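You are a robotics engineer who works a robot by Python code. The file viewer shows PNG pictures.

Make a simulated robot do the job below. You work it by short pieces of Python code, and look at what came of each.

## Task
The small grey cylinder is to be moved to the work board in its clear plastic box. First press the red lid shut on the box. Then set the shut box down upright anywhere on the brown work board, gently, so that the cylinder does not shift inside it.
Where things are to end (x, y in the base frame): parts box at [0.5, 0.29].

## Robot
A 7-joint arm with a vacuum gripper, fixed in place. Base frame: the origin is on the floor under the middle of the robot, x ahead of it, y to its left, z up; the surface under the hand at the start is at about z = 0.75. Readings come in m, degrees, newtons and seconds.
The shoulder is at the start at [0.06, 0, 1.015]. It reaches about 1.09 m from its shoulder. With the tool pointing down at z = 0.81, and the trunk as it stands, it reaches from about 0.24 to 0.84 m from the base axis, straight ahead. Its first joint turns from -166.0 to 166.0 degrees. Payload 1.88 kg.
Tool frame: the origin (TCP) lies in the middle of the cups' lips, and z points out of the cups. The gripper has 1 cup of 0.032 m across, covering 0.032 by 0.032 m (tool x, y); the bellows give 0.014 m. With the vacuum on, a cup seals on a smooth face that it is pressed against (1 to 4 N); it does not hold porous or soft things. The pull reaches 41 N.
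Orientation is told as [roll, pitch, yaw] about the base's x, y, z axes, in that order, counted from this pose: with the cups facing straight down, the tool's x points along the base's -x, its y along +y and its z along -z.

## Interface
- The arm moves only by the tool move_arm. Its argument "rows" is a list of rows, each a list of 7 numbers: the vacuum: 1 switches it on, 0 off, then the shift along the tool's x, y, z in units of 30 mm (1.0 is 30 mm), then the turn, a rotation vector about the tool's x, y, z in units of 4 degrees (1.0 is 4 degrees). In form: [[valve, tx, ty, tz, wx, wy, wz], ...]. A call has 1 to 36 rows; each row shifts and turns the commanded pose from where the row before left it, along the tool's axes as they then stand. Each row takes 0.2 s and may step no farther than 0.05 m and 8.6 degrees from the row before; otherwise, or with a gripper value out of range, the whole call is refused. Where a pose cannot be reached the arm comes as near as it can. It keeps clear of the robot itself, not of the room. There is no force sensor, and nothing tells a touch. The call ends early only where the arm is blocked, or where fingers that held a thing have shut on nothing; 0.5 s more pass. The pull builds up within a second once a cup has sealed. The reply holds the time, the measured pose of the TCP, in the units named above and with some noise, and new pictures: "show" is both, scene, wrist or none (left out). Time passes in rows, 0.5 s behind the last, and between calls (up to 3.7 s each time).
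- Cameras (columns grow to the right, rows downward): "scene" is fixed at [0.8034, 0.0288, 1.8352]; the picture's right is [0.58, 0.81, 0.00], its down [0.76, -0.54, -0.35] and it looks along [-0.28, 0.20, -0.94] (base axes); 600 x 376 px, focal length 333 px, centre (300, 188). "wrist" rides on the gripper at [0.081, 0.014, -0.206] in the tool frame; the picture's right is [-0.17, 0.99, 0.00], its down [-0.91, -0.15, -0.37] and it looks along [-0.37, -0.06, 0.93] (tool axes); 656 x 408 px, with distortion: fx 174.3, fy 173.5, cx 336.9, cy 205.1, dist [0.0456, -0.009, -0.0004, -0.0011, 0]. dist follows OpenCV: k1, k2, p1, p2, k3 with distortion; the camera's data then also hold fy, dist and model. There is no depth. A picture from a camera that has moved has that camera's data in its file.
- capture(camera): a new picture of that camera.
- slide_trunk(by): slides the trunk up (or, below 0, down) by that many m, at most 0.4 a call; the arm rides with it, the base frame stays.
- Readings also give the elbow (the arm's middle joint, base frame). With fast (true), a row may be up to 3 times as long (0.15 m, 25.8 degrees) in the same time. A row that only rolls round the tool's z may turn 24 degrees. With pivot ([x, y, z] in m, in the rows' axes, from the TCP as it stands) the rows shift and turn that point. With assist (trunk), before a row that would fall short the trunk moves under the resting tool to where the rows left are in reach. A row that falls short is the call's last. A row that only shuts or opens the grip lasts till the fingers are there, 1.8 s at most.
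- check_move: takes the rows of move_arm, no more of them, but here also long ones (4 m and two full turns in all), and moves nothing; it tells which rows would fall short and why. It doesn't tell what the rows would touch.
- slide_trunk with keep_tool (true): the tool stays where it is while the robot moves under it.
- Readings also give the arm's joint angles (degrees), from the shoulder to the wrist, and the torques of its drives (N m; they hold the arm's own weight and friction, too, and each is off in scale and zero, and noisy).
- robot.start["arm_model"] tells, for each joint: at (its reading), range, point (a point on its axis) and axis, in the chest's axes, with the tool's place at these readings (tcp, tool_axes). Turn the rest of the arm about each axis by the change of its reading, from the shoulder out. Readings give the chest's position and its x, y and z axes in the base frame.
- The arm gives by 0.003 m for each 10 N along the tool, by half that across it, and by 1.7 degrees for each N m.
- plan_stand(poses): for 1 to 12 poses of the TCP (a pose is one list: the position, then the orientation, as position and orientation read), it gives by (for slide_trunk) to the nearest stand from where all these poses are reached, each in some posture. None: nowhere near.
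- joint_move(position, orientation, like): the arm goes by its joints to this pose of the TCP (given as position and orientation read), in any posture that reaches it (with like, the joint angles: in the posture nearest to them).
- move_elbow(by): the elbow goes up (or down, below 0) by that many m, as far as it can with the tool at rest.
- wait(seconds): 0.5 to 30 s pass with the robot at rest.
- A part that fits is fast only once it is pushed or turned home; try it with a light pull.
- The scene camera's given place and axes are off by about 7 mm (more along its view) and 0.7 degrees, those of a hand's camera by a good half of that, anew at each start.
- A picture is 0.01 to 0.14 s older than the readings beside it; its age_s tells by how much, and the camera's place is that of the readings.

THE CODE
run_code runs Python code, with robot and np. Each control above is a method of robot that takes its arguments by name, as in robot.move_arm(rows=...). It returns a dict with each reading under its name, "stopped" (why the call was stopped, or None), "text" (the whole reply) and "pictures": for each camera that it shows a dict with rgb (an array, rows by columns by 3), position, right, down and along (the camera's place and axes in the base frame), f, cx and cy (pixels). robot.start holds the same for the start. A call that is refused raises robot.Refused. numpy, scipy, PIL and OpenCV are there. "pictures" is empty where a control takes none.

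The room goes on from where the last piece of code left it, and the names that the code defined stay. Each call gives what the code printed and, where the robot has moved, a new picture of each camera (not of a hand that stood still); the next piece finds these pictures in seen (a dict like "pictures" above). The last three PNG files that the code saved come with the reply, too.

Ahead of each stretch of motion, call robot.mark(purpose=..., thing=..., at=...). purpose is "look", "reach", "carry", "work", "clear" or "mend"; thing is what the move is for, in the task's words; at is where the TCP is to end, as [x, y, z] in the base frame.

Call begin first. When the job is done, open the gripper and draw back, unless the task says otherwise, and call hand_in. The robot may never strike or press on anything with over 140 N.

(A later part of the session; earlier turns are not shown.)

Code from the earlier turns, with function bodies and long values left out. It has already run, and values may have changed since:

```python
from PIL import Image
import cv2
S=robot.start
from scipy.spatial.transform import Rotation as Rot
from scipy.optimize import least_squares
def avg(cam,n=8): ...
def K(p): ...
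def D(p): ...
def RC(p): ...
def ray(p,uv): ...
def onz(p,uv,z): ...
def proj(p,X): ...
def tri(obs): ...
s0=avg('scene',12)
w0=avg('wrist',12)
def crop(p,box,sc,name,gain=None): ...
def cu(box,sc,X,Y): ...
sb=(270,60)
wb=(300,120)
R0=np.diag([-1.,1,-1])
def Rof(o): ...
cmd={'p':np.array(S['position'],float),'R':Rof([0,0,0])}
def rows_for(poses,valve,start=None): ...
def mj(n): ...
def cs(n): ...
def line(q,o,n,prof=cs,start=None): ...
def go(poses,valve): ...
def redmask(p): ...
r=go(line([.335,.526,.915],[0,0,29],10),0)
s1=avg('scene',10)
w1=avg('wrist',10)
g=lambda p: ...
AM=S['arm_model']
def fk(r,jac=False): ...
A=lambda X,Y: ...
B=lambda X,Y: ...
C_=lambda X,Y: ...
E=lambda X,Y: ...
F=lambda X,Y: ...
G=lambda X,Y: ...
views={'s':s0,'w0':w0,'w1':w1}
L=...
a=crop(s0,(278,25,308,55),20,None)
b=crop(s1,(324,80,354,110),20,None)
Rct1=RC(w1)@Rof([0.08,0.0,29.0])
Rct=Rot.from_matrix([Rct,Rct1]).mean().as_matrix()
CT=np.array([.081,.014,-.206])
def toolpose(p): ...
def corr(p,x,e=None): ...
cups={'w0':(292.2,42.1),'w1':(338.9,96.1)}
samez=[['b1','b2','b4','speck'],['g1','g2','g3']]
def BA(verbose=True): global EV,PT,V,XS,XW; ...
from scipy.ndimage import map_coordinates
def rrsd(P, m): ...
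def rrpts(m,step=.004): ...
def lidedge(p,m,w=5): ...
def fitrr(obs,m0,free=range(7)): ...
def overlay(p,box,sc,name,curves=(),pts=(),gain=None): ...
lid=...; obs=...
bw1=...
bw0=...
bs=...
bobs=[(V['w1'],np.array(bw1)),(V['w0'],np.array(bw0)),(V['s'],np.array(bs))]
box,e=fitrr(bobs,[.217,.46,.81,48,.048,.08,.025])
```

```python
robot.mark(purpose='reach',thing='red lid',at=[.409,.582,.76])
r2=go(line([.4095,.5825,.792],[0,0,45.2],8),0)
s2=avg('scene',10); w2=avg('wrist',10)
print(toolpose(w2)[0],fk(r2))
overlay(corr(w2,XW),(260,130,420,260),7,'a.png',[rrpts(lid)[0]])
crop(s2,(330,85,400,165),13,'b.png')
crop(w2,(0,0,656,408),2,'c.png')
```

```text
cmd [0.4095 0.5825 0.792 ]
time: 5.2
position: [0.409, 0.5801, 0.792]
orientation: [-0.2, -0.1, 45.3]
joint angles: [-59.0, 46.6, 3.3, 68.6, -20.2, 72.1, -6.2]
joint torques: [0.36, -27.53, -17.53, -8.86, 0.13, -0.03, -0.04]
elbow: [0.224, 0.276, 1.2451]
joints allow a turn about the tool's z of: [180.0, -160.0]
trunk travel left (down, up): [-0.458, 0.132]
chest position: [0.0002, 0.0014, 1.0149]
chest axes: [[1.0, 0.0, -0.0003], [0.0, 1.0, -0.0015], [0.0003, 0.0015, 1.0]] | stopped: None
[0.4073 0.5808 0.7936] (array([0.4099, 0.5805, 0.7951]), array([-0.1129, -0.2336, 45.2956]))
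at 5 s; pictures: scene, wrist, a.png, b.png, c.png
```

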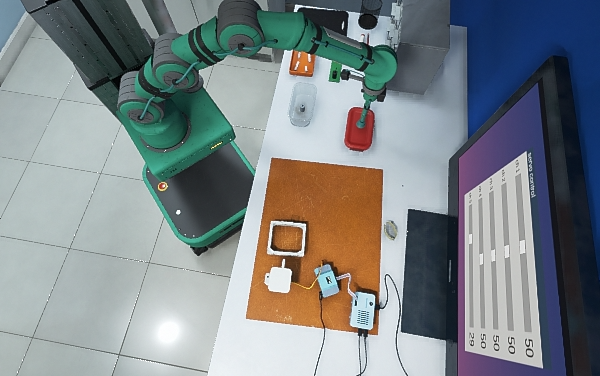

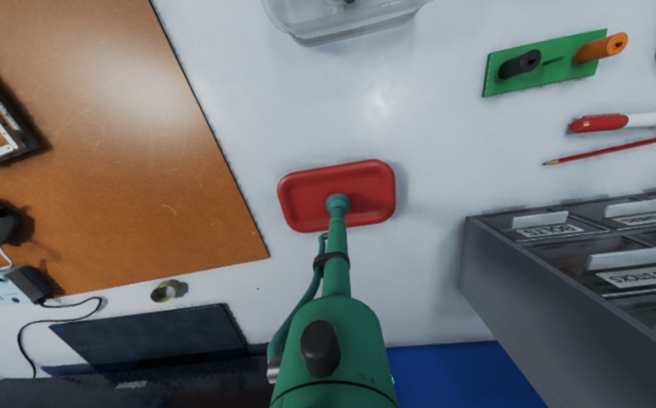

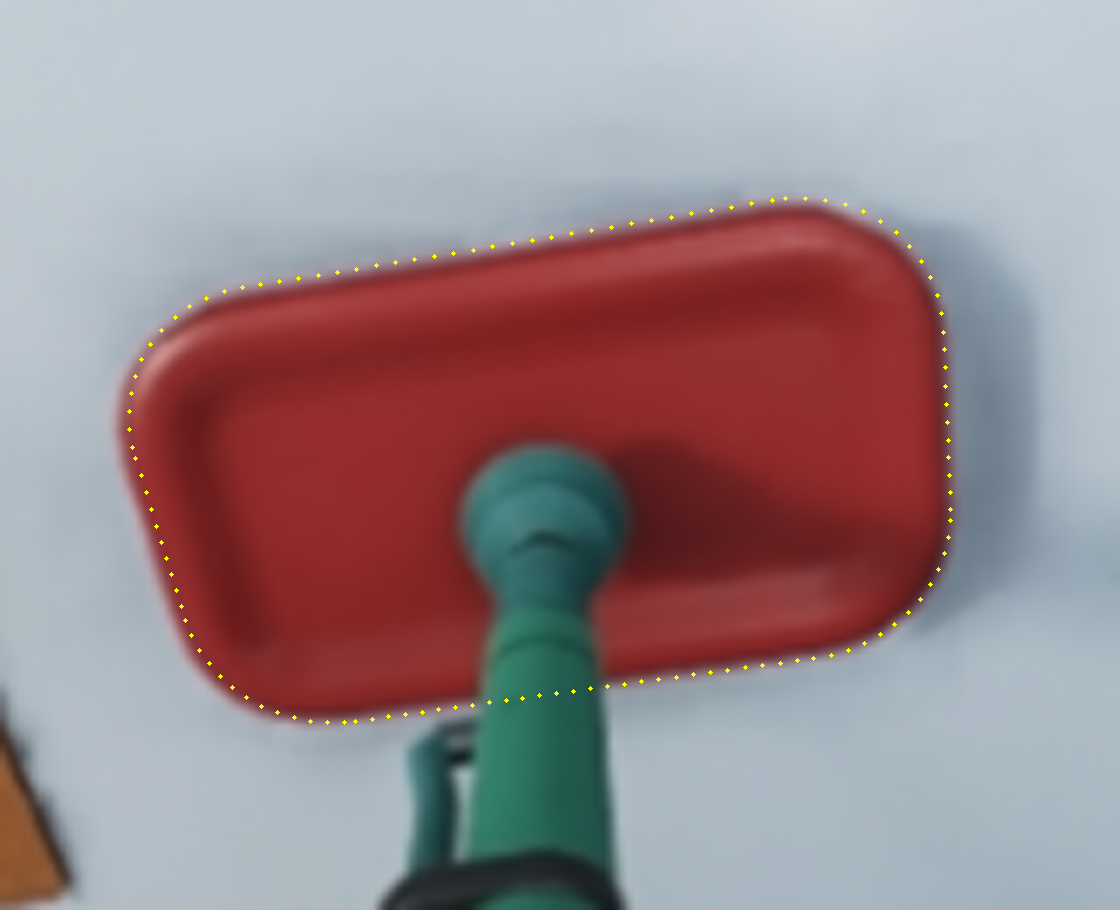

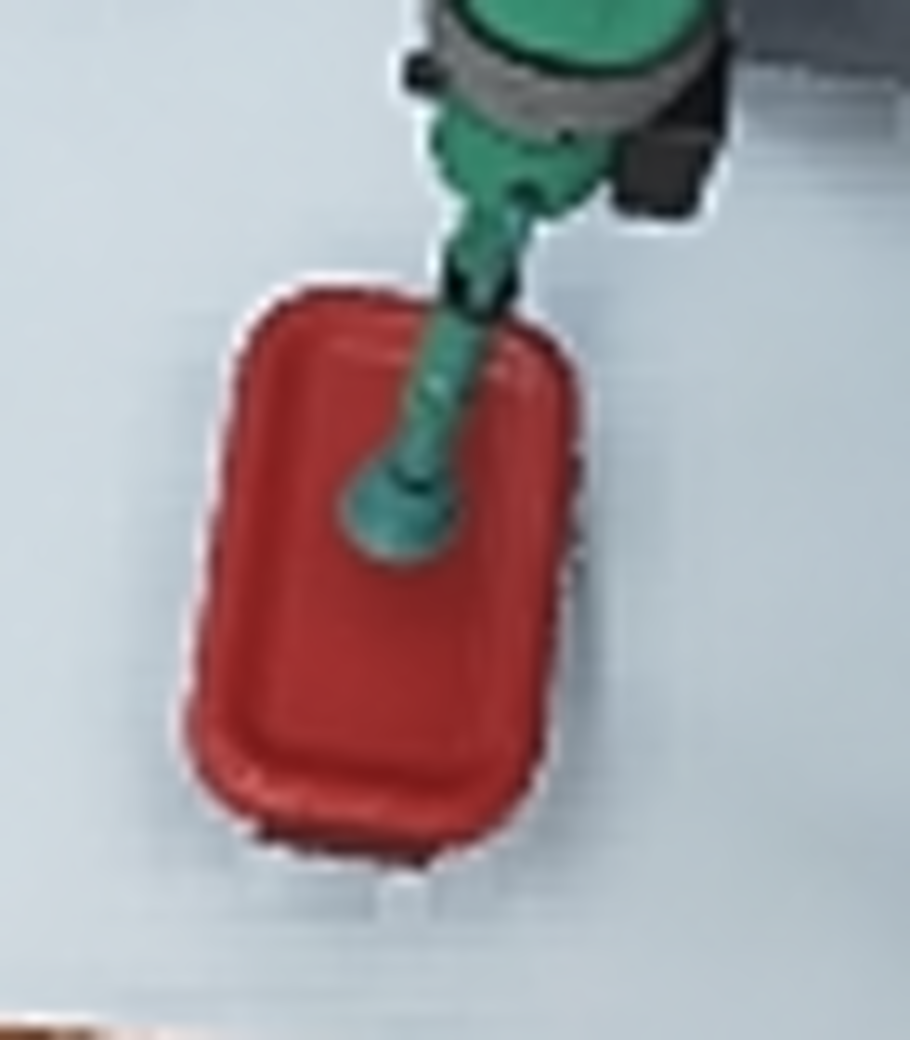

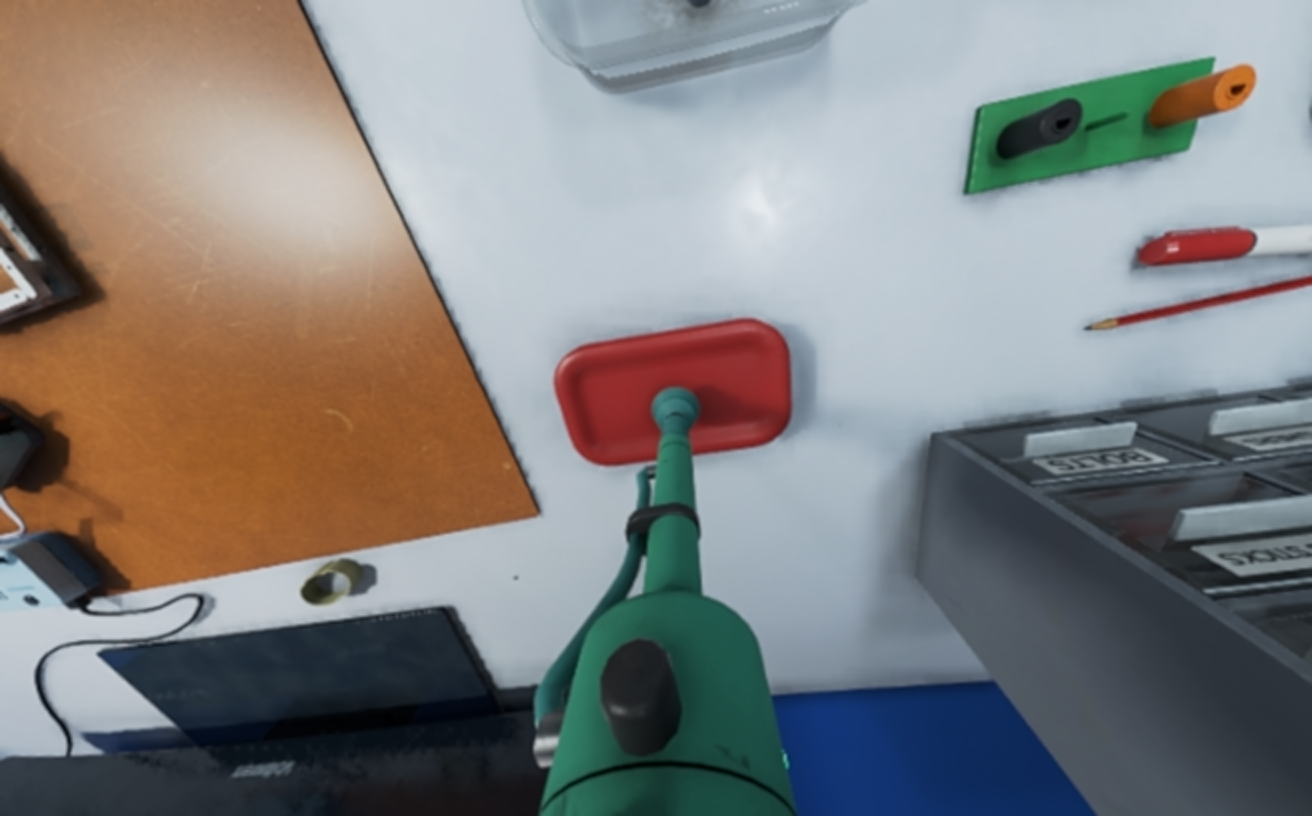

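```python
views['w2']=w2; H=lambda X,Y:cu((0,0),2,X,Y)
for k,xy in {'g1':(977,107),'g2':(965,194),'g3':(1215,56),'otop':(1235,88),'pentip':(1086,328),'capjoin':(1250,241),'b2':(538,514),'speck':(507,465),'cab':(931,433)}.items(): L[k]['w2']=H(*xy)
L['dot']={'w2':H(516,577),'w0':F(511,817),'s':E(813,928)}
cups['w2']=tuple(cu((330,85),13,400,513))
BA(['g1','g2','g3','otop','cyl','b1','b2','cab','pentip','dot','speck','capjoin'])
obs=[(V[v],lidedge(V[v],lid,4)) for v in V]; lid,e=fitrr(obs,lid);print('lid',lid,e)
print('wrist only',fitrr(obs[1:],lid))
for z in(.76,.765,.77,.775):
    m=lid.copy();m[2]=z;print(fitrr(obs[3:],m,[0,1,3,4,5,6]),fitrr(obs[:1],m,[0,1,3,4,5,6])[0])
bobs=[(V['w1'],np.array(bw1)),(V['w0'],np.array(bw0)),(V['s'],np.array(bs))]
box,e=fitrr(bobs,box);print('box',box,e)
crop(w2,(250,0,450,70),6,'a.png',(80,220))
crop(w2,(460,10,656,240),5,'b.png')
```

```text
rms 0.5110786602885272
wrist [0.1728 0.6511 0.1822] [  1.8393  -0.1736 -16.9488] sd [0.1625 0.1364 0.2524] [0.6855 0.9954 1.6871]
scene [-0.2745 -0.123   0.3279] [ 3.2992 -3.3749 13.6265]
w0 [ 0.0089 -0.0123 -0.0015] [0.0219 0.5258 0.4207]
w1 [-0.0347  0.0185  0.0067] [ 0.1433 -1.0939 -0.4836]
w2 [ 0.0341  0.0014 -0.0009] [-0.151   0.3499  0.0605]
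g1 [0.1668 0.6213 0.7528] [1.1 1.1 2.2] {'w1': [-0.1, 0.0], 'w0': [-0.3, 0.2], 's': [-0.0, -0.4], 'w2': [0.2, 0.1]}
g2 [0.1971 0.6517 0.7533] [1.1 1.1 2.2] {'w1': [-0.2, 0.2], 'w0': [0.1, -0.1], 's': [0.3, -0.3], 'w2': [0.0, -0.1]}
g3 [0.0818 0.7053 0.7553] [1.4 1.5 2.2] {'w1': [-0.1, -0.2], 'w0': [0.2, -0.2], 's': [0.3, -0.2], 'w2': [-0.1, 0.0]}
otop [0.1106 0.706  0.7848] [1.4 1.4 2.1] {'w1': [-0.3, -0.0], 'w0': [0.4, -0.0], 'w2': [0.0, -0.0]}
pentip [0.2014 0.7882 0.7529] [1.5 1.6 2.2] {'w1': [0.0, 0.0], 'w0': [-0.1, -0.0], 's': [-0.1, 0.3], 'w2': [0.0, 0.0]}
capjoin [0.1235 0.804  0.7661] [1.6 1.7 2.2] {'w1': [0.2, 0.1], 'w0': [0.4, 0.3], 's': [-0.6, 0.0], 'w2': [-0.2, -0.2]}
cyl [0.218  0.4598 0.7841] [1.1 1.  2.5] {'w1': [0.1, -0.0], 'w0': [-0.1, 0.1], 's': [0.0, 0.1]}
b1 [0.317  0.2558 0.7529] [1.7 1.4 2.1] {'w1': [-0.2, 0.1], 'w0': [0.2, -0.2], 's': [0.1, -0.2]}
b2 [0.5802 0.5496 0.7534] [1.8 1.5 2.1] {'w0': [0.1, 0.0], 's': [-0.2, 0.1], 'w2': [0.0, 0.0]}
cab [0.3166 0.7739 0.7501] [1.3 1.8 2.5] {'w1': [-0.2, -0.5], 'w0': [-0.3, -0.1], 's': [0.3, 0.3], 'w2': [0.2, 0.4]}
speck [0.5486 0.5037 0.7538] [1.6 1.3 2.1] {'w1': [0.0, -0.1], 's': [0.2, 0.2], 'w2': [0.0, -0.0]}
dot [0.6652 0.5686 0.7506] [2.2 1.8 2.3] {'w2': [-0.1, -0.0], 'w0': [0.1, -0.1], 's': [0.1, -0.0]}
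lid [ 0.4092  0.5809  0.7687 45.0786  0.0508  0.0864  0.0324] 0.3019617785868979
wrist only (array([ 0.413 ,  0.5821,  0.7591, 45.2173,  0.0529,  0.088 ,  0.0321]), np.float64(0.17910841605404704))
(array([ 0.4122,  0.5828,  0.76  , 45.1354,  0.0527,  0.0897,  0.0338]), np.float64(0.11051456533152476)) [ 0.407   0.584   0.76   44.7152  0.0502  0.0926  0.037 ]
(array([ 0.4106,  0.5818,  0.765 , 45.1354,  0.0517,  0.0879,  0.0331]), np.float64(0.11051479682818502)) [ 0.4088  0.5814  0.765  44.7151  0.0499  0.0921  0.0368]
(array([ 0.4091,  0.5808,  0.77  , 45.1354,  0.0507,  0.0861,  0.0325]), np.float64(0.11051411882838572)) [ 0.4107  0.5789  0.77   44.7151  0.0497  0.0917  0.0367]
(array([ 0.4075,  0.5797,  0.775 , 45.1354,  0.0496,  0.0844,  0.0318]), np.float64(0.11051344732608256)) [ 0.4125  0.5763  0.775  44.7152  0.0494  0.0913  0.0365]
box [ 0.2185  0.4598  0.8099 45.1397  0.0451  0.081   0.0259] 0.15315876812964166
at 5 s; pictures: a.png, b.png
```

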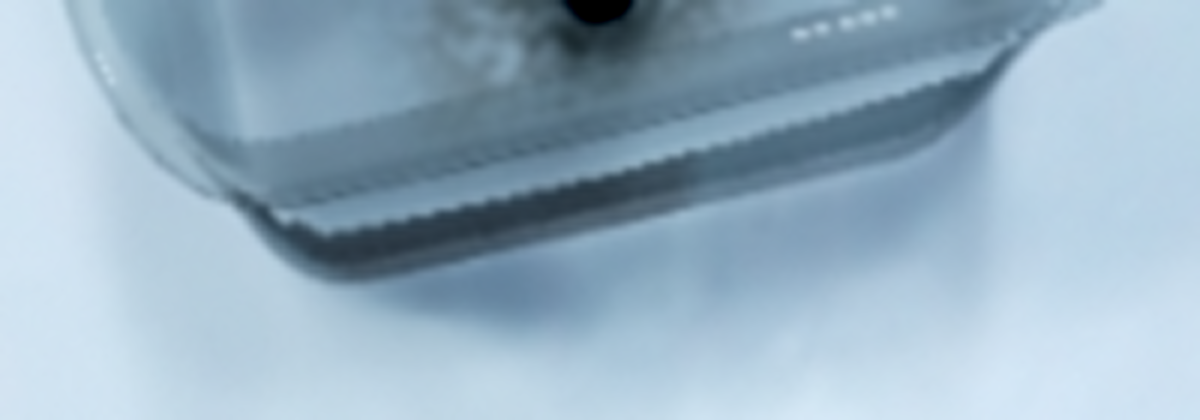

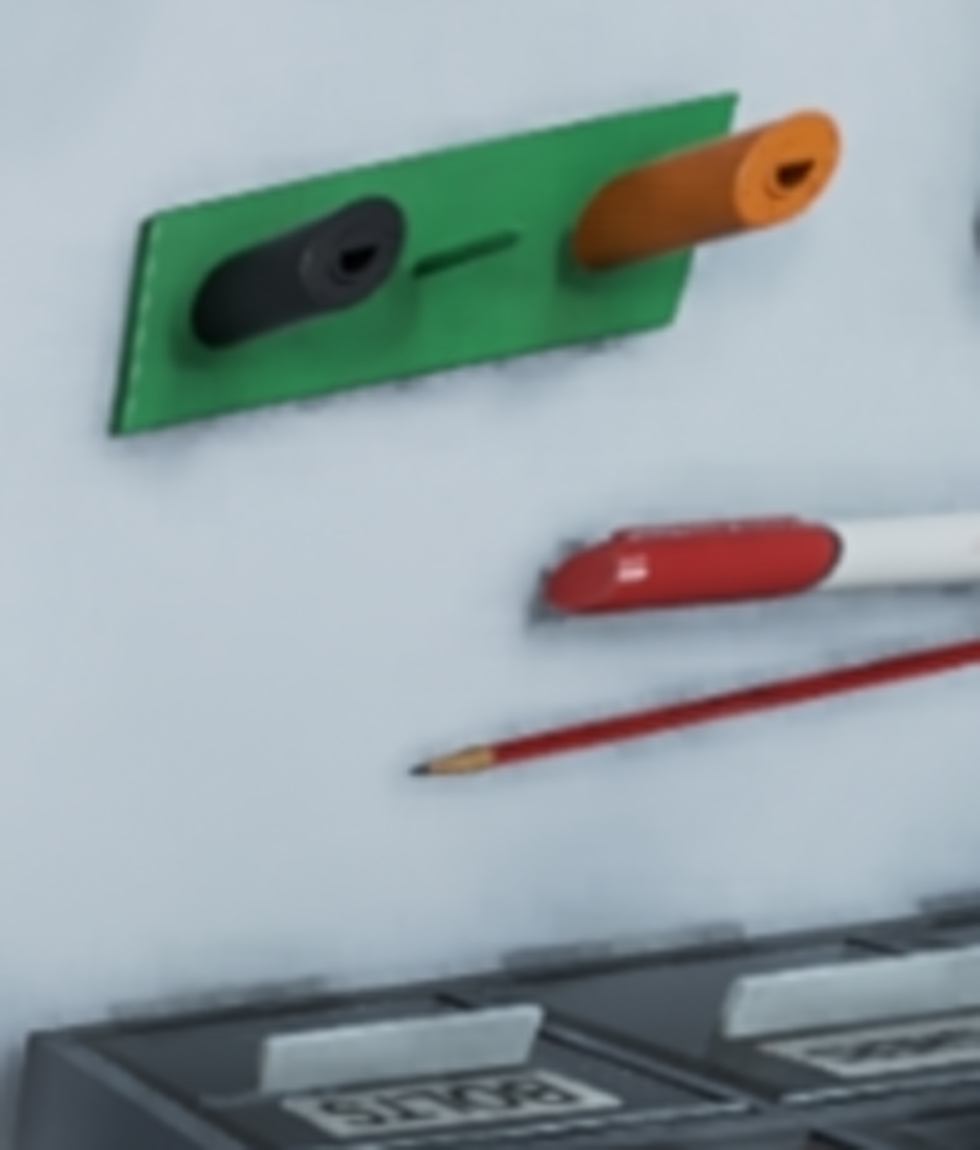

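```python
def prism_res(x,obs):
    o=[]
    for p,uv in obs:
        d=[]
        for z in np.linspace(x[2]-x[7]/2,x[2]+x[7]/2,5):
            P=onz(p,uv,z);d.append(rrsd(P,x)*p['f']/((P-p['position'])@p['along']))
        o.append(np.min(d,0))
    return np.concatenate(o)
s=least_squares(prism_res,np.r_[lid,.01],args=(obs,),loss='cauchy',f_scale=.3,x_scale=[.001,.001,.001,1,.001,.001,.001,.001]);print(s.x,np.median(np.abs(s.fun)))
lidp=s.x
robot.mark(purpose='reach',thing='red lid',at=[.411,.582,.759])
P=line([.4112,.5822,.759],[0,0,45.2],5)
r3=go(P+[P[-1]]*2,[0,0,1,1,1,1,1])
s3=avg('scene',10); w3=avg('wrist',10)
print(toolpose(w3)[0],fk(r3))
overlay(corr(w3,XW),(260,130,420,260),7,'a.png',[rrpts(lid)[0]])
crop(s3,(330,85,400,165),13,'b.png');
```

```text
[ 0.4083  0.5806  0.7658 45.0988  0.0483  0.0845  0.0299  0.0171] 0.14357114926148903
cmd [0.4112 0.5822 0.759 ]
time: 6.6
position: [0.4105, 0.5816, 0.7689]
orientation: [-0.1, -0.4, 45.3]
joint angles: [-58.9, 48.3, 4.3, 68.1, -19.2, 69.4, -5.4]
joint torques: [0.46, 9.05, 10.03, 9.18, -0.04, -0.58, -0.05]
elbow: [0.2295, 0.2839, 1.2338]
joints allow a turn about the tool's z of: [170.0, -160.0]
trunk travel left (down, up): [-0.458, 0.132]
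chest position: [-0.0015, 0.0005, 1.0143]
chest axes: [[1.0, 0.0, 0.0011], [0.0, 1.0, 0.0004], [-0.0011, -0.0004, 1.0]] | stopped: None
[0.4107 0.5813 0.7696] (array([0.4105, 0.5818, 0.7698]), array([-0.0073, -0.3495, 45.2537]))
at 7 s; pictures: scene, wrist, a.png, b.png
```

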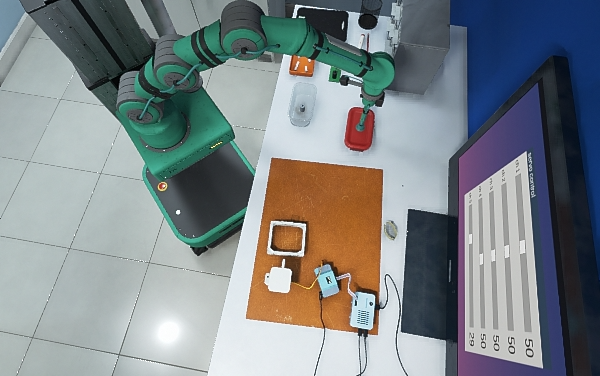

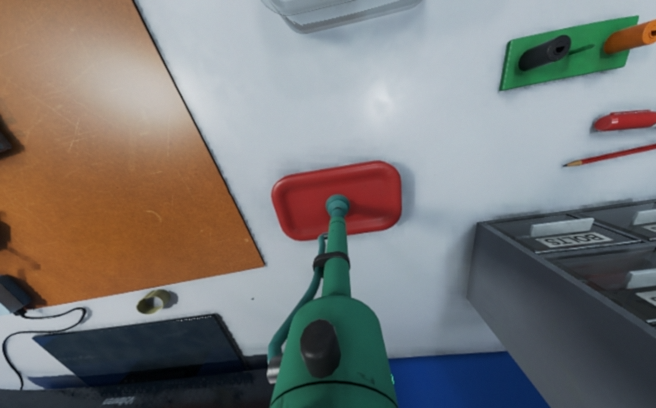

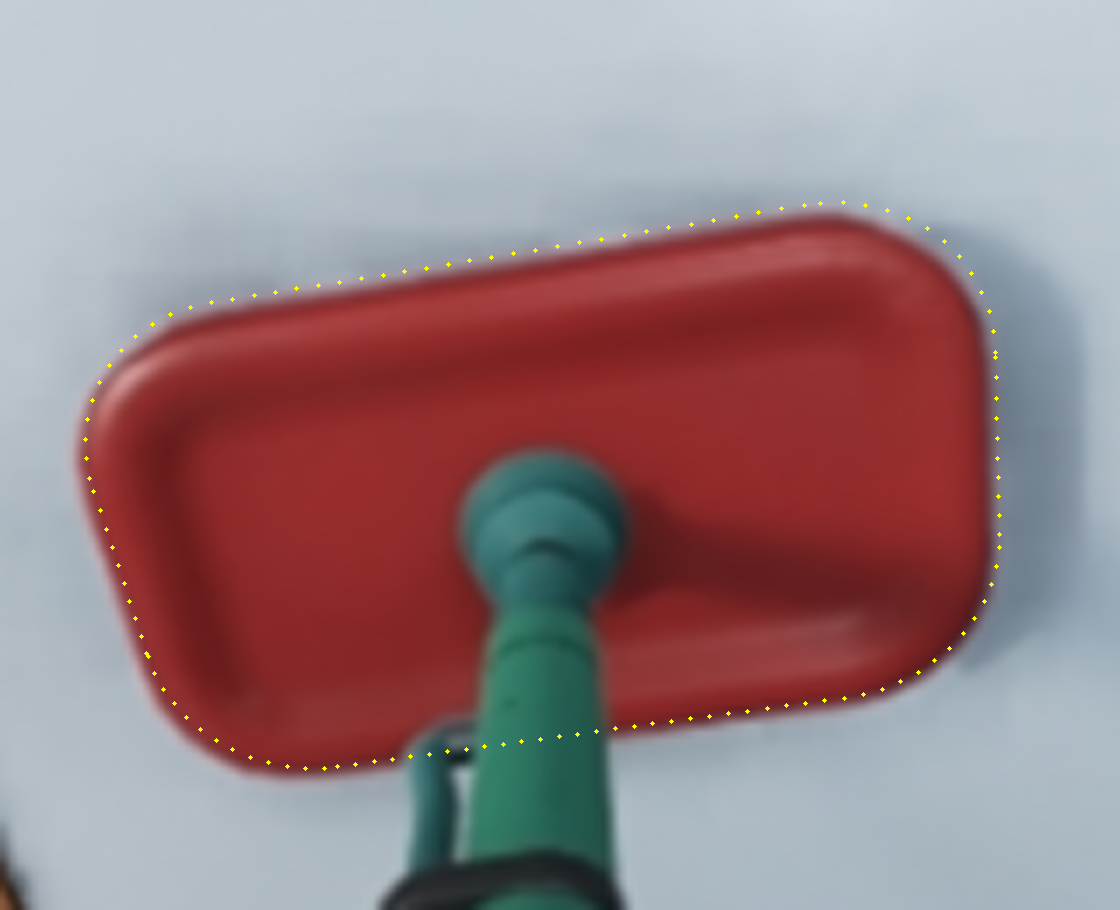

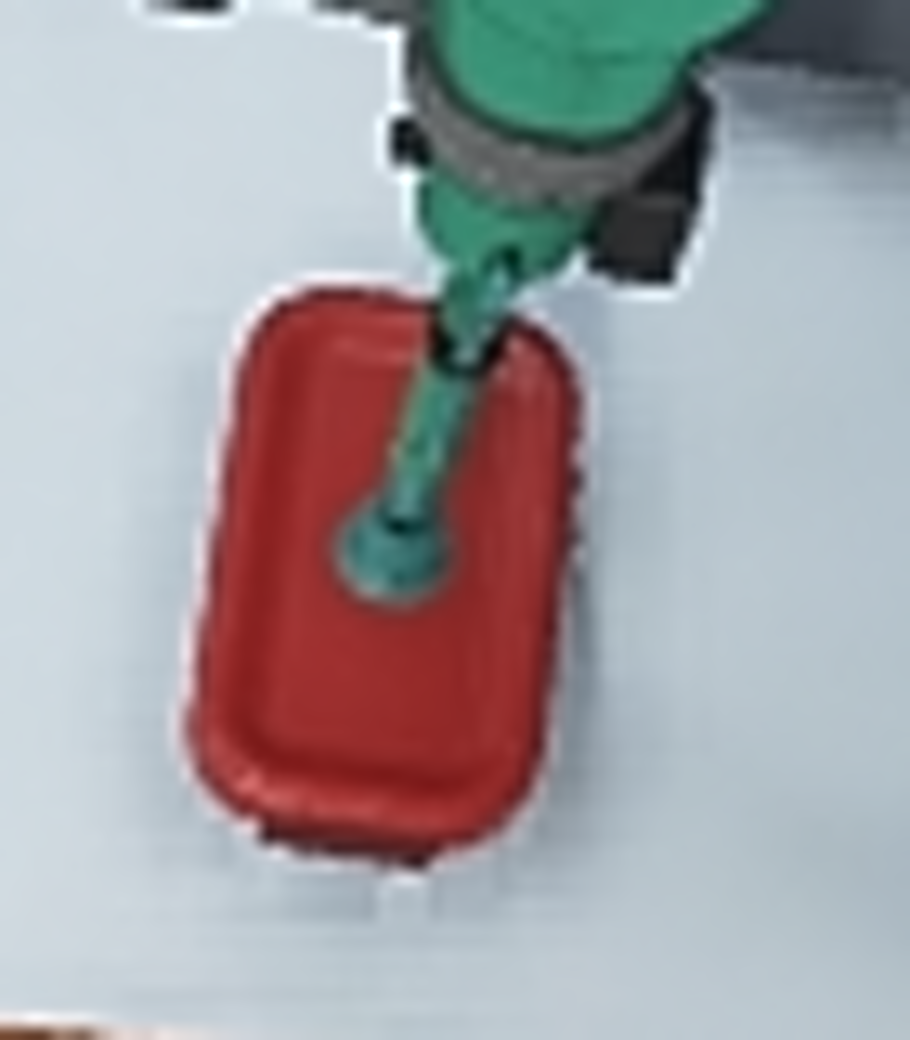

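```python
def force(r,rfree):
    J=fk(r,True); d=np.array(r['joint torques'])-rfree['joint torques']
    return -np.linalg.lstsq(J[:,:3],d,rcond=None)[0]
print(force(r3,r2))
def bez(ctrl,o,n,prof=cs):
    from math import comb
    C=np.array([cmd['p']]+list(ctrl),float);k=len(C)-1;t=np.linspace(0,1,500)
    B=sum(comb(k,i)*(t**i*(1-t)**(k-i))[:,None]*C[i] for i in range(k+1))
    l=np.r_[0,np.cumsum(np.linalg.norm(np.diff(B,axis=0),axis=1))];l/=l[-1]
    rv=Rot.from_matrix(Rof(o)@cmd['R'].T).as_rotvec()
    return [(np.array([np.interp(s,l,B[:,j]) for j in range(3)]),Rot.from_rotvec(rv*s).as_matrix()@cmd['R']) for s in prof(n)]
robot.mark(purpose='carry',thing='red lid',at=[.219,.460,.815])
r4=go(bez([[.4112,.5822,.84],[.40,.575,.86],[.312,.519,.86]],[0,0,45.2],10),1)
s4=avg('scene',10); w4=avg('wrist',10)
print(toolpose(w4)[0],fk(r4))
overlay(corr(w4,XW),(240,50,440,260),6,'a.png',[rrpts(box)[0]])
crop(s4,(280,70,380,150),11,'b.png');crop(w4,(0,0,656,408),2,'c.png');
```

```text
[-1.5084 -2.1547 54.4093]
cmd [0.312 0.519 0.86 ]
time: 9.6
position: [0.3116, 0.5168, 0.8608]
orientation: [-0.1, 0.2, 45.3]
joint angles: [-64.1, 26.2, 7.6, 88.0, -19.0, 68.5, 0.2]
joint torques: [0.59, 2.36, 4.16, 5.26, 0.03, 0.04, -0.12]
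elbow: [0.1612, 0.2087, 1.3347]
joints allow a turn about the tool's z of: [170.0, -170.0]
trunk travel left (down, up): [-0.458, 0.132]
chest position: [-0.0002, 0.0, 1.0149]
chest axes: [[1.0, 0.0, 0.0006], [0.0, 1.0, -0.0003], [-0.0006, 0.0003, 1.0]] | stopped: None
[0.3101 0.5183 0.8613] (array([0.3124, 0.5168, 0.8628]), array([-0.186 ,  0.0146, 45.2019]))
at 10 s; pictures: scene, wrist, a.png, b.png, c.png
```

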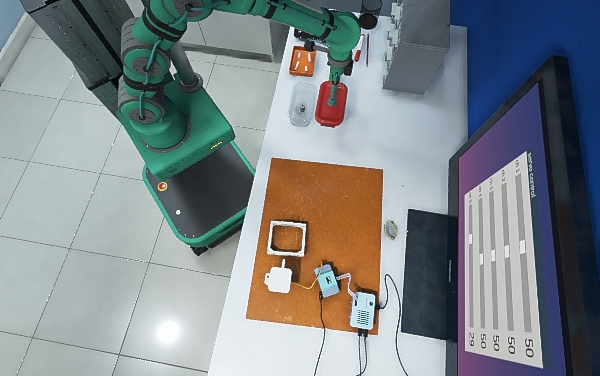

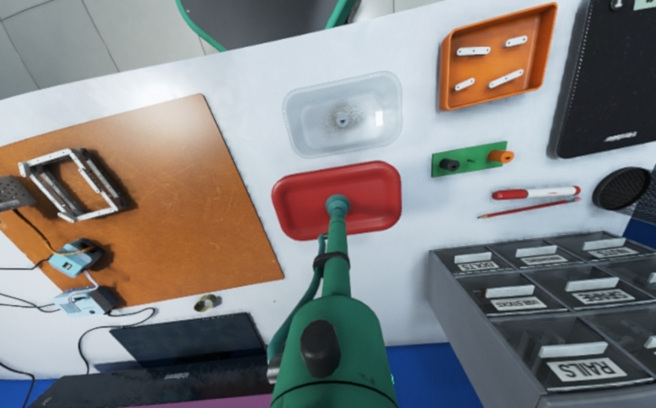

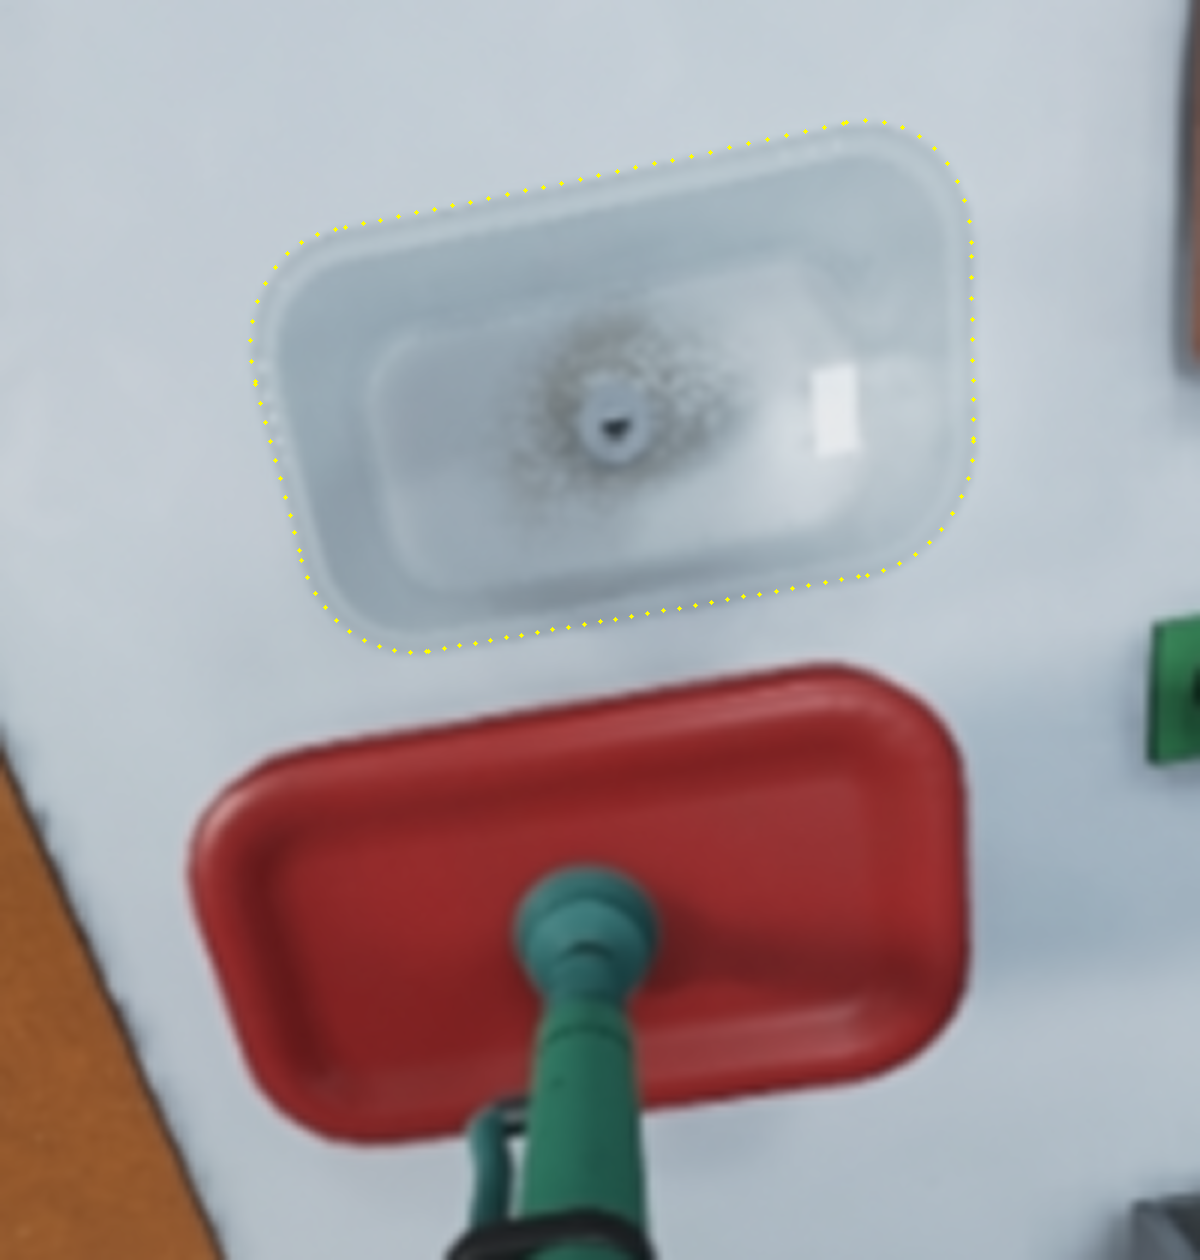

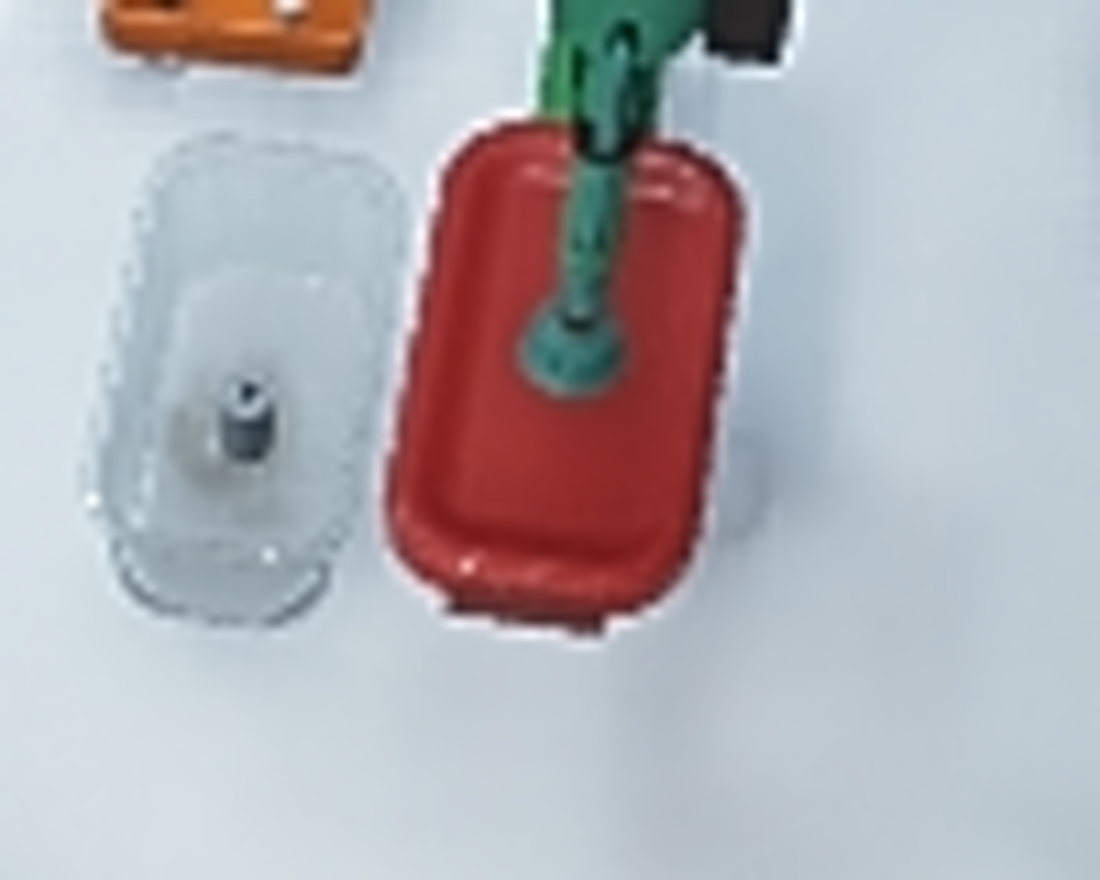

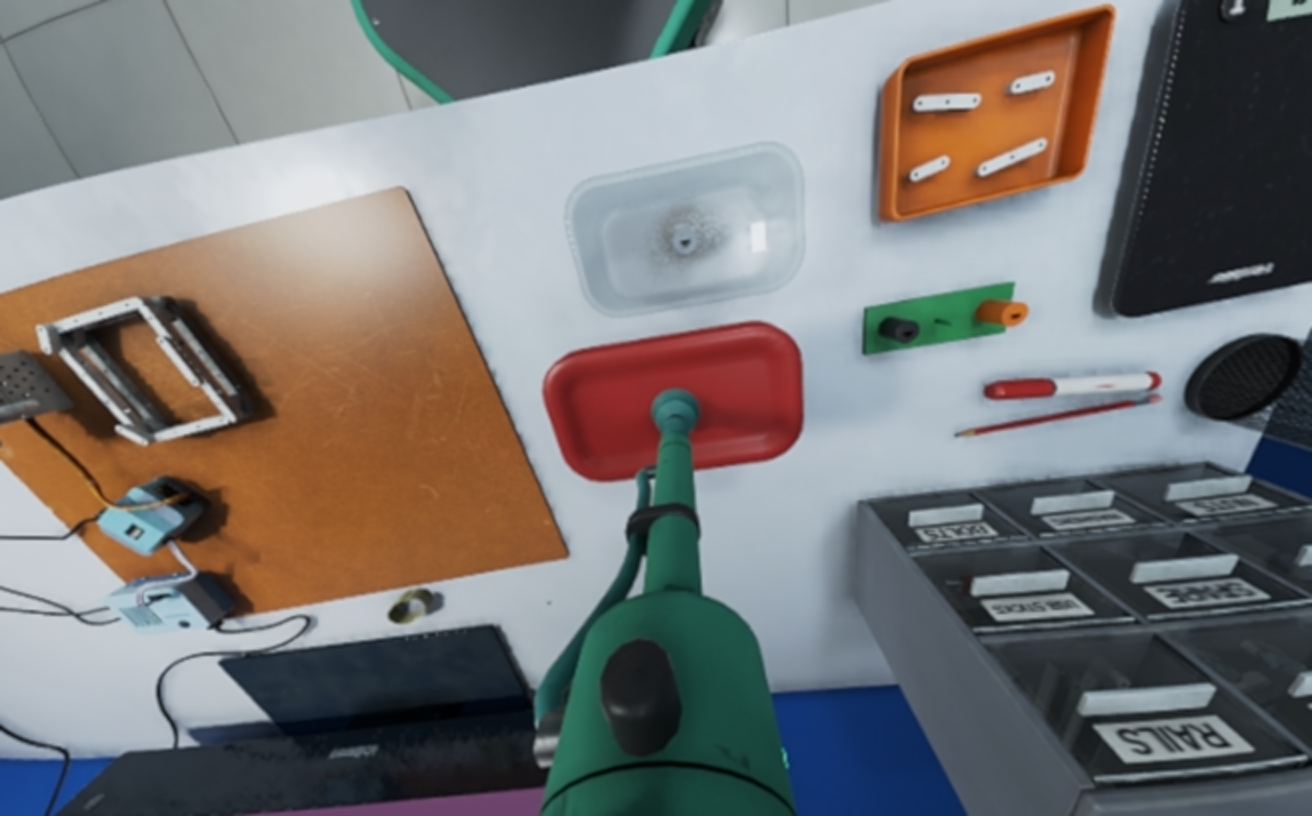

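```python
views['w4']=w4
for k,xy in {'g1':(864,308),'g2':(863,355),'g3':(1014,281),'otop':(1014,314),'pentip':(954,435),'capjoin':(1052,386),'b2':(568,556),'speck':(540,506),'cab':(857,501),'dot':(549,603),'b1':(404,185),'link1':(929,168),'link2':(1012,157),'link3':(947,102),'eraser':(1153,399),'logo':(1242,273)}.items(): L[k]['w4']=H(*xy)
L['cyl']['w4']=cu((240,50),6,616,424); L['cyl']['w1']=cu((265,45),9,545,577)
L.pop('capjoin');L.pop('cab')
# automatic matches on the table plane, by orthographic patches
def ortho(p,c,z,h=.03,res=.001):
    t=np.arange(-h,h+1e-9,res);X,Y=np.meshgrid(t,t);P=np.c_[X.ravel()+c[0],Y.ravel()+c[1],np.full(X.size,z)]
    u=proj(p,P);return map_coordinates(g(p),[u[:,1],u[:,0]],order=1,cval=np.nan).reshape(X.shape).astype('float32')
def transfer(k,src,dst,h=.014):
    c=onz(src[0],src[1],PT[k][2])[0];a=ortho(src[0],c,c[2],h,.0005);b=ortho(dst,c,c[2],h+.006,.0005)
    if np.isnan(a).any() or np.isnan(b).any(): return None
    m=cv2.matchTemplate(b,a,cv2.TM_CCOEFF_NORMED);j,i=np.unravel_index(m.argmax(),m.shape)
    if m.max()<.85 or min(i,j)<1 or max(i,j)>len(m)-2: return None
    f=lambda a,b,c:.5*(a-c)/(a-2*b+c)
    d=np.array([i+f(*m[j,i-1:i+2])-12,j+f(*m[j-1:j+2,i])-12,0])*.0005
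    return proj(dst,c+d)[0]
def addview(name,p,srcs):
    views[name]=p;q=corr(p,XW);got=[]
    for k in L:
        if k in('otop','cyl','h1','h2','h3'): continue
        for sname in srcs:
            if sname in L[k]:
                u=transfer(k,(corr(views[sname],XW),L[k][sname]),q)
                if u is not None: L[k][name]=u;got.append(k);break
    print(name,got)
addview('w3',w3,['w2'])
BA(['g1','g2','g3','otop','cyl','b1','b2','pentip','dot','speck','link3'])
def boxedge(p,m,w=3):
    P,N=rrpts(m);u=proj(p,P);n=proj(p,P+N*.001)-u;n/=np.linalg.norm(n,axis=1)[:,None]
    G_=cv2.GaussianBlur(g(p),(0,0),.4);rm=redmask(p);t=np.arange(-w,w+.01,.1);out=[]
    for ui,ni in zip(u,n):
        q=ui+t[:,None]*ni;ta=np.array([-ni[1],ni[0]])
        pr=np.mean([map_coordinates(G_,[q[:,1]+k*ta[1],q[:,0]+k*ta[0]],order=3,prefilter=False) for k in(-1,0,1)],0)
        if pr.min()<120: continue
        d=np.gradient(pr);i=d.argmax()
        if 3<i<len(t)-4 and d[i]>.2: out.append(ui+ni*t[i])
    return np.array(out)
bobs=[(V[v],boxedge(V[v],box,2.5)) for v in('w0','w1','w4')]+[(V['s'],np.array(bs))]
box,e=fitrr(bobs,box);print('box',box,e,[len(o[1]) for o in bobs])
for o in bobs: print(fitrr([o],box,[0,1,3,4,5,6]))
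obs=[(V[v],lidedge(V[v],lid,5)) for v in('s','w0','w1','w2')]
s=least_squares(prism_res,lidp,args=(obs,),loss='cauchy',f_scale=.3,x_scale=[.001,.001,.001,1,.001,.001,.001,.001]);print('prism',s.x)
t4=toolpose(w4)[0]+EV['w4'][3:];t3=toolpose(w3)[0]+EV['w3'][3:];print('t3',t3,'t4',t4)
l4=lid.copy();l4[:3]+=t4-t3
o4=[(V['w4'],lidedge(V['w4'],l4,5)),(corr(s4,XS),lidedge(corr(s4,XS),l4,3))];o3=[(V['w3'],lidedge(V['w3'],lid,5))]
for dz in(-.006,-.003,0,.003):
    m=l4.copy();m[2]=t4[2]+dz;f=fitrr(o4[:1],m,[0,1,3,4,5,6])[0];f[:3]-=t4
    m=lid.copy();m[2]=t3[2]+dz;f3=fitrr(o3,m,[0,1,3,4,5,6])[0];f3[:3]-=t3;print(f,f3)
overlay(V['w4'],(270,60,415,170),8,'a.png',[rrpts(box)[0]],bobs[2][1],(130,230))
crop(w4,(265,150,410,250),8,'b.png',(20,170));
```

```text
w3 ['g1', 'g2', 'pentip', 'b2', 'speck', 'dot']
rms 1.8948141205435867
wrist [0.1879 0.6473 0.1014] [  1.8337  -0.2706 -17.0737] sd [0.1416 0.1275 0.2369] [0.6547 0.9357 1.6525]
scene [-0.2945 -0.1768  0.2557] [ 2.035  -2.3636 12.0679]
w0 [ 0.0183 -0.0209  0.0067] [0.0041 0.5364 0.4498]
w1 [-0.0404  0.0246  0.0006] [ 0.5409 -1.0585 -0.4971]
w2 [ 0.0469  0.0336 -0.0088] [ 0.3536  0.4032 -0.1395]
w4 [ 0.0053 -0.0114  0.0445] [-0.142  -0.1949 -0.0937]
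w3 [-0.0217 -0.019  -0.04  ] [-0.7882  0.1355  0.2854]
g1 [0.1674 0.6216 0.7527] [1. 1. 2.] {'w1': [-0.2, 0.1], 'w0': [-0.3, 0.3], 's': [-0.0, -0.4], 'w2': [0.2, 0.0], 'w4': [-0.0, -0.3], 'w3': [0.1, 0.1]}
g2 [0.1977 0.6523 0.7529] [1. 1. 2.] {'w1': [-0.1, 0.3], 'w0': [0.2, -0.1], 's': [0.3, -0.3], 'w2': [0.1, 0.0], 'w4': [-0.4, -0.3], 'w3': [0.1, -0.0]}
g3 [0.0822 0.706  0.7547] [1.3 1.4 2. ] {'w1': [-0.2, -0.1], 'w0': [0.1, -0.2], 's': [0.3, -0.1], 'w2': [-0.2, 0.0], 'w4': [0.2, 0.1]}
otop [0.1109 0.7067 0.7841] [1.2 1.3 1.9] {'w1': [-0.4, -0.1], 'w0': [0.3, -0.1], 'w2': [-0.1, -0.1], 'w4': [0.2, 0.2]}
pentip [0.2023 0.7887 0.7526] [1.3 1.4 2.1] {'w1': [-0.1, 0.1], 'w0': [-0.1, 0.1], 's': [-0.1, 0.4], 'w2': [-0.0, 0.1], 'w4': [0.5, -0.2], 'w3': [0.0, -0.0]}
link3 [0.0408 0.5593 0.7603] [1.4 1.4 2.4] {'w1': [0.1, 0.0], 'w0': [-0.0, 0.1], 's': [-0.1, 0.2], 'w4': [-0.0, -0.1]}
cyl [0.2183 0.46   0.7845] [1.  0.9 2.5] {'w1': [0.3, 0.2], 'w0': [-0.1, 0.2], 's': [0.0, -0.0], 'w4': [-0.1, -0.2]}
b1 [0.3169 0.2557 0.7521] [1.5 1.3 2. ] {'w1': [-0.1, 0.0], 'w0': [0.1, -0.3], 's': [0.1, -0.2], 'w4': [-0.1, 0.0]}
b2 [0.5813 0.5496 0.7528] [1.7 1.3 2. ] {'w0': [0.1, 0.0], 's': [-0.2, 0.2], 'w2': [0.1, 0.1], 'w4': [-0.1, -0.1], 'w3': [0.0, -0.0]}
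speck [0.5498 0.503  0.7526] [1.6 1.2 2.1] {'w1': [-0.2, -0.2], 's': [0.1, 0.5], 'w2': [-0.1, -0.2], 'w4': [3.1, 7.4], 'w3': [-0.1, -0.2]}
dot [0.666  0.5685 0.7507] [2.1 1.6 2.1] {'w2': [0.0, 0.2], 'w0': [0.1, -0.0], 's': [0.1, -0.2], 'w4': [-0.2, -0.4], 'w3': [0.0, 0.0]}
box [ 0.2187  0.4602  0.8114 45.1225  0.0452  0.081   0.0272] 0.1376235272796728 [102, 113, 120, 17]
(array([ 0.217 ,  0.4622,  0.8114, 44.9088,  0.0441,  0.0783,  0.0276]), np.float64(0.14540414537318863))
(array([ 0.2188,  0.4601,  0.8114, 45.107 ,  0.0453,  0.0811,  0.0275]), np.float64(0.05918472109325781))
(array([ 0.2187,  0.4604,  0.8114, 45.1075,  0.0452,  0.081 ,  0.0271]), np.float64(0.06868923015213879))
(array([ 0.2196,  0.4592,  0.8114, 44.9143,  0.0445,  0.0813,  0.0273]), np.float64(0.13923083181955545))
prism [ 0.409   0.5807  0.766  45.0356  0.0487  0.0848  0.0303  0.0155]
t3 [0.4099 0.5815 0.7699] t4 [0.31   0.5181 0.8612]
[ 0.0026  0.0008 -0.006  45.1966  0.0523  0.0887  0.0341] [ 0.0025  0.001  -0.006  45.0468  0.0525  0.0888  0.034 ]
[ 0.0016  0.0001 -0.003  45.1966  0.0516  0.0876  0.0336] [ 0.0014  0.0003 -0.003  45.0468  0.0518  0.0876  0.0336]
[ 0.0006 -0.0006  0.     45.1966  0.0509  0.0864  0.0332] [ 0.0004 -0.0004  0.     45.0468  0.0512  0.0864  0.0331]
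[-0.0004 -0.0012  0.003  45.1966  0.0502  0.0852  0.0327] [-0.0006 -0.0011  0.003  45.0468  0.0505  0.0853  0.0327]
at 10 s; pictures: a.png, b.png
```

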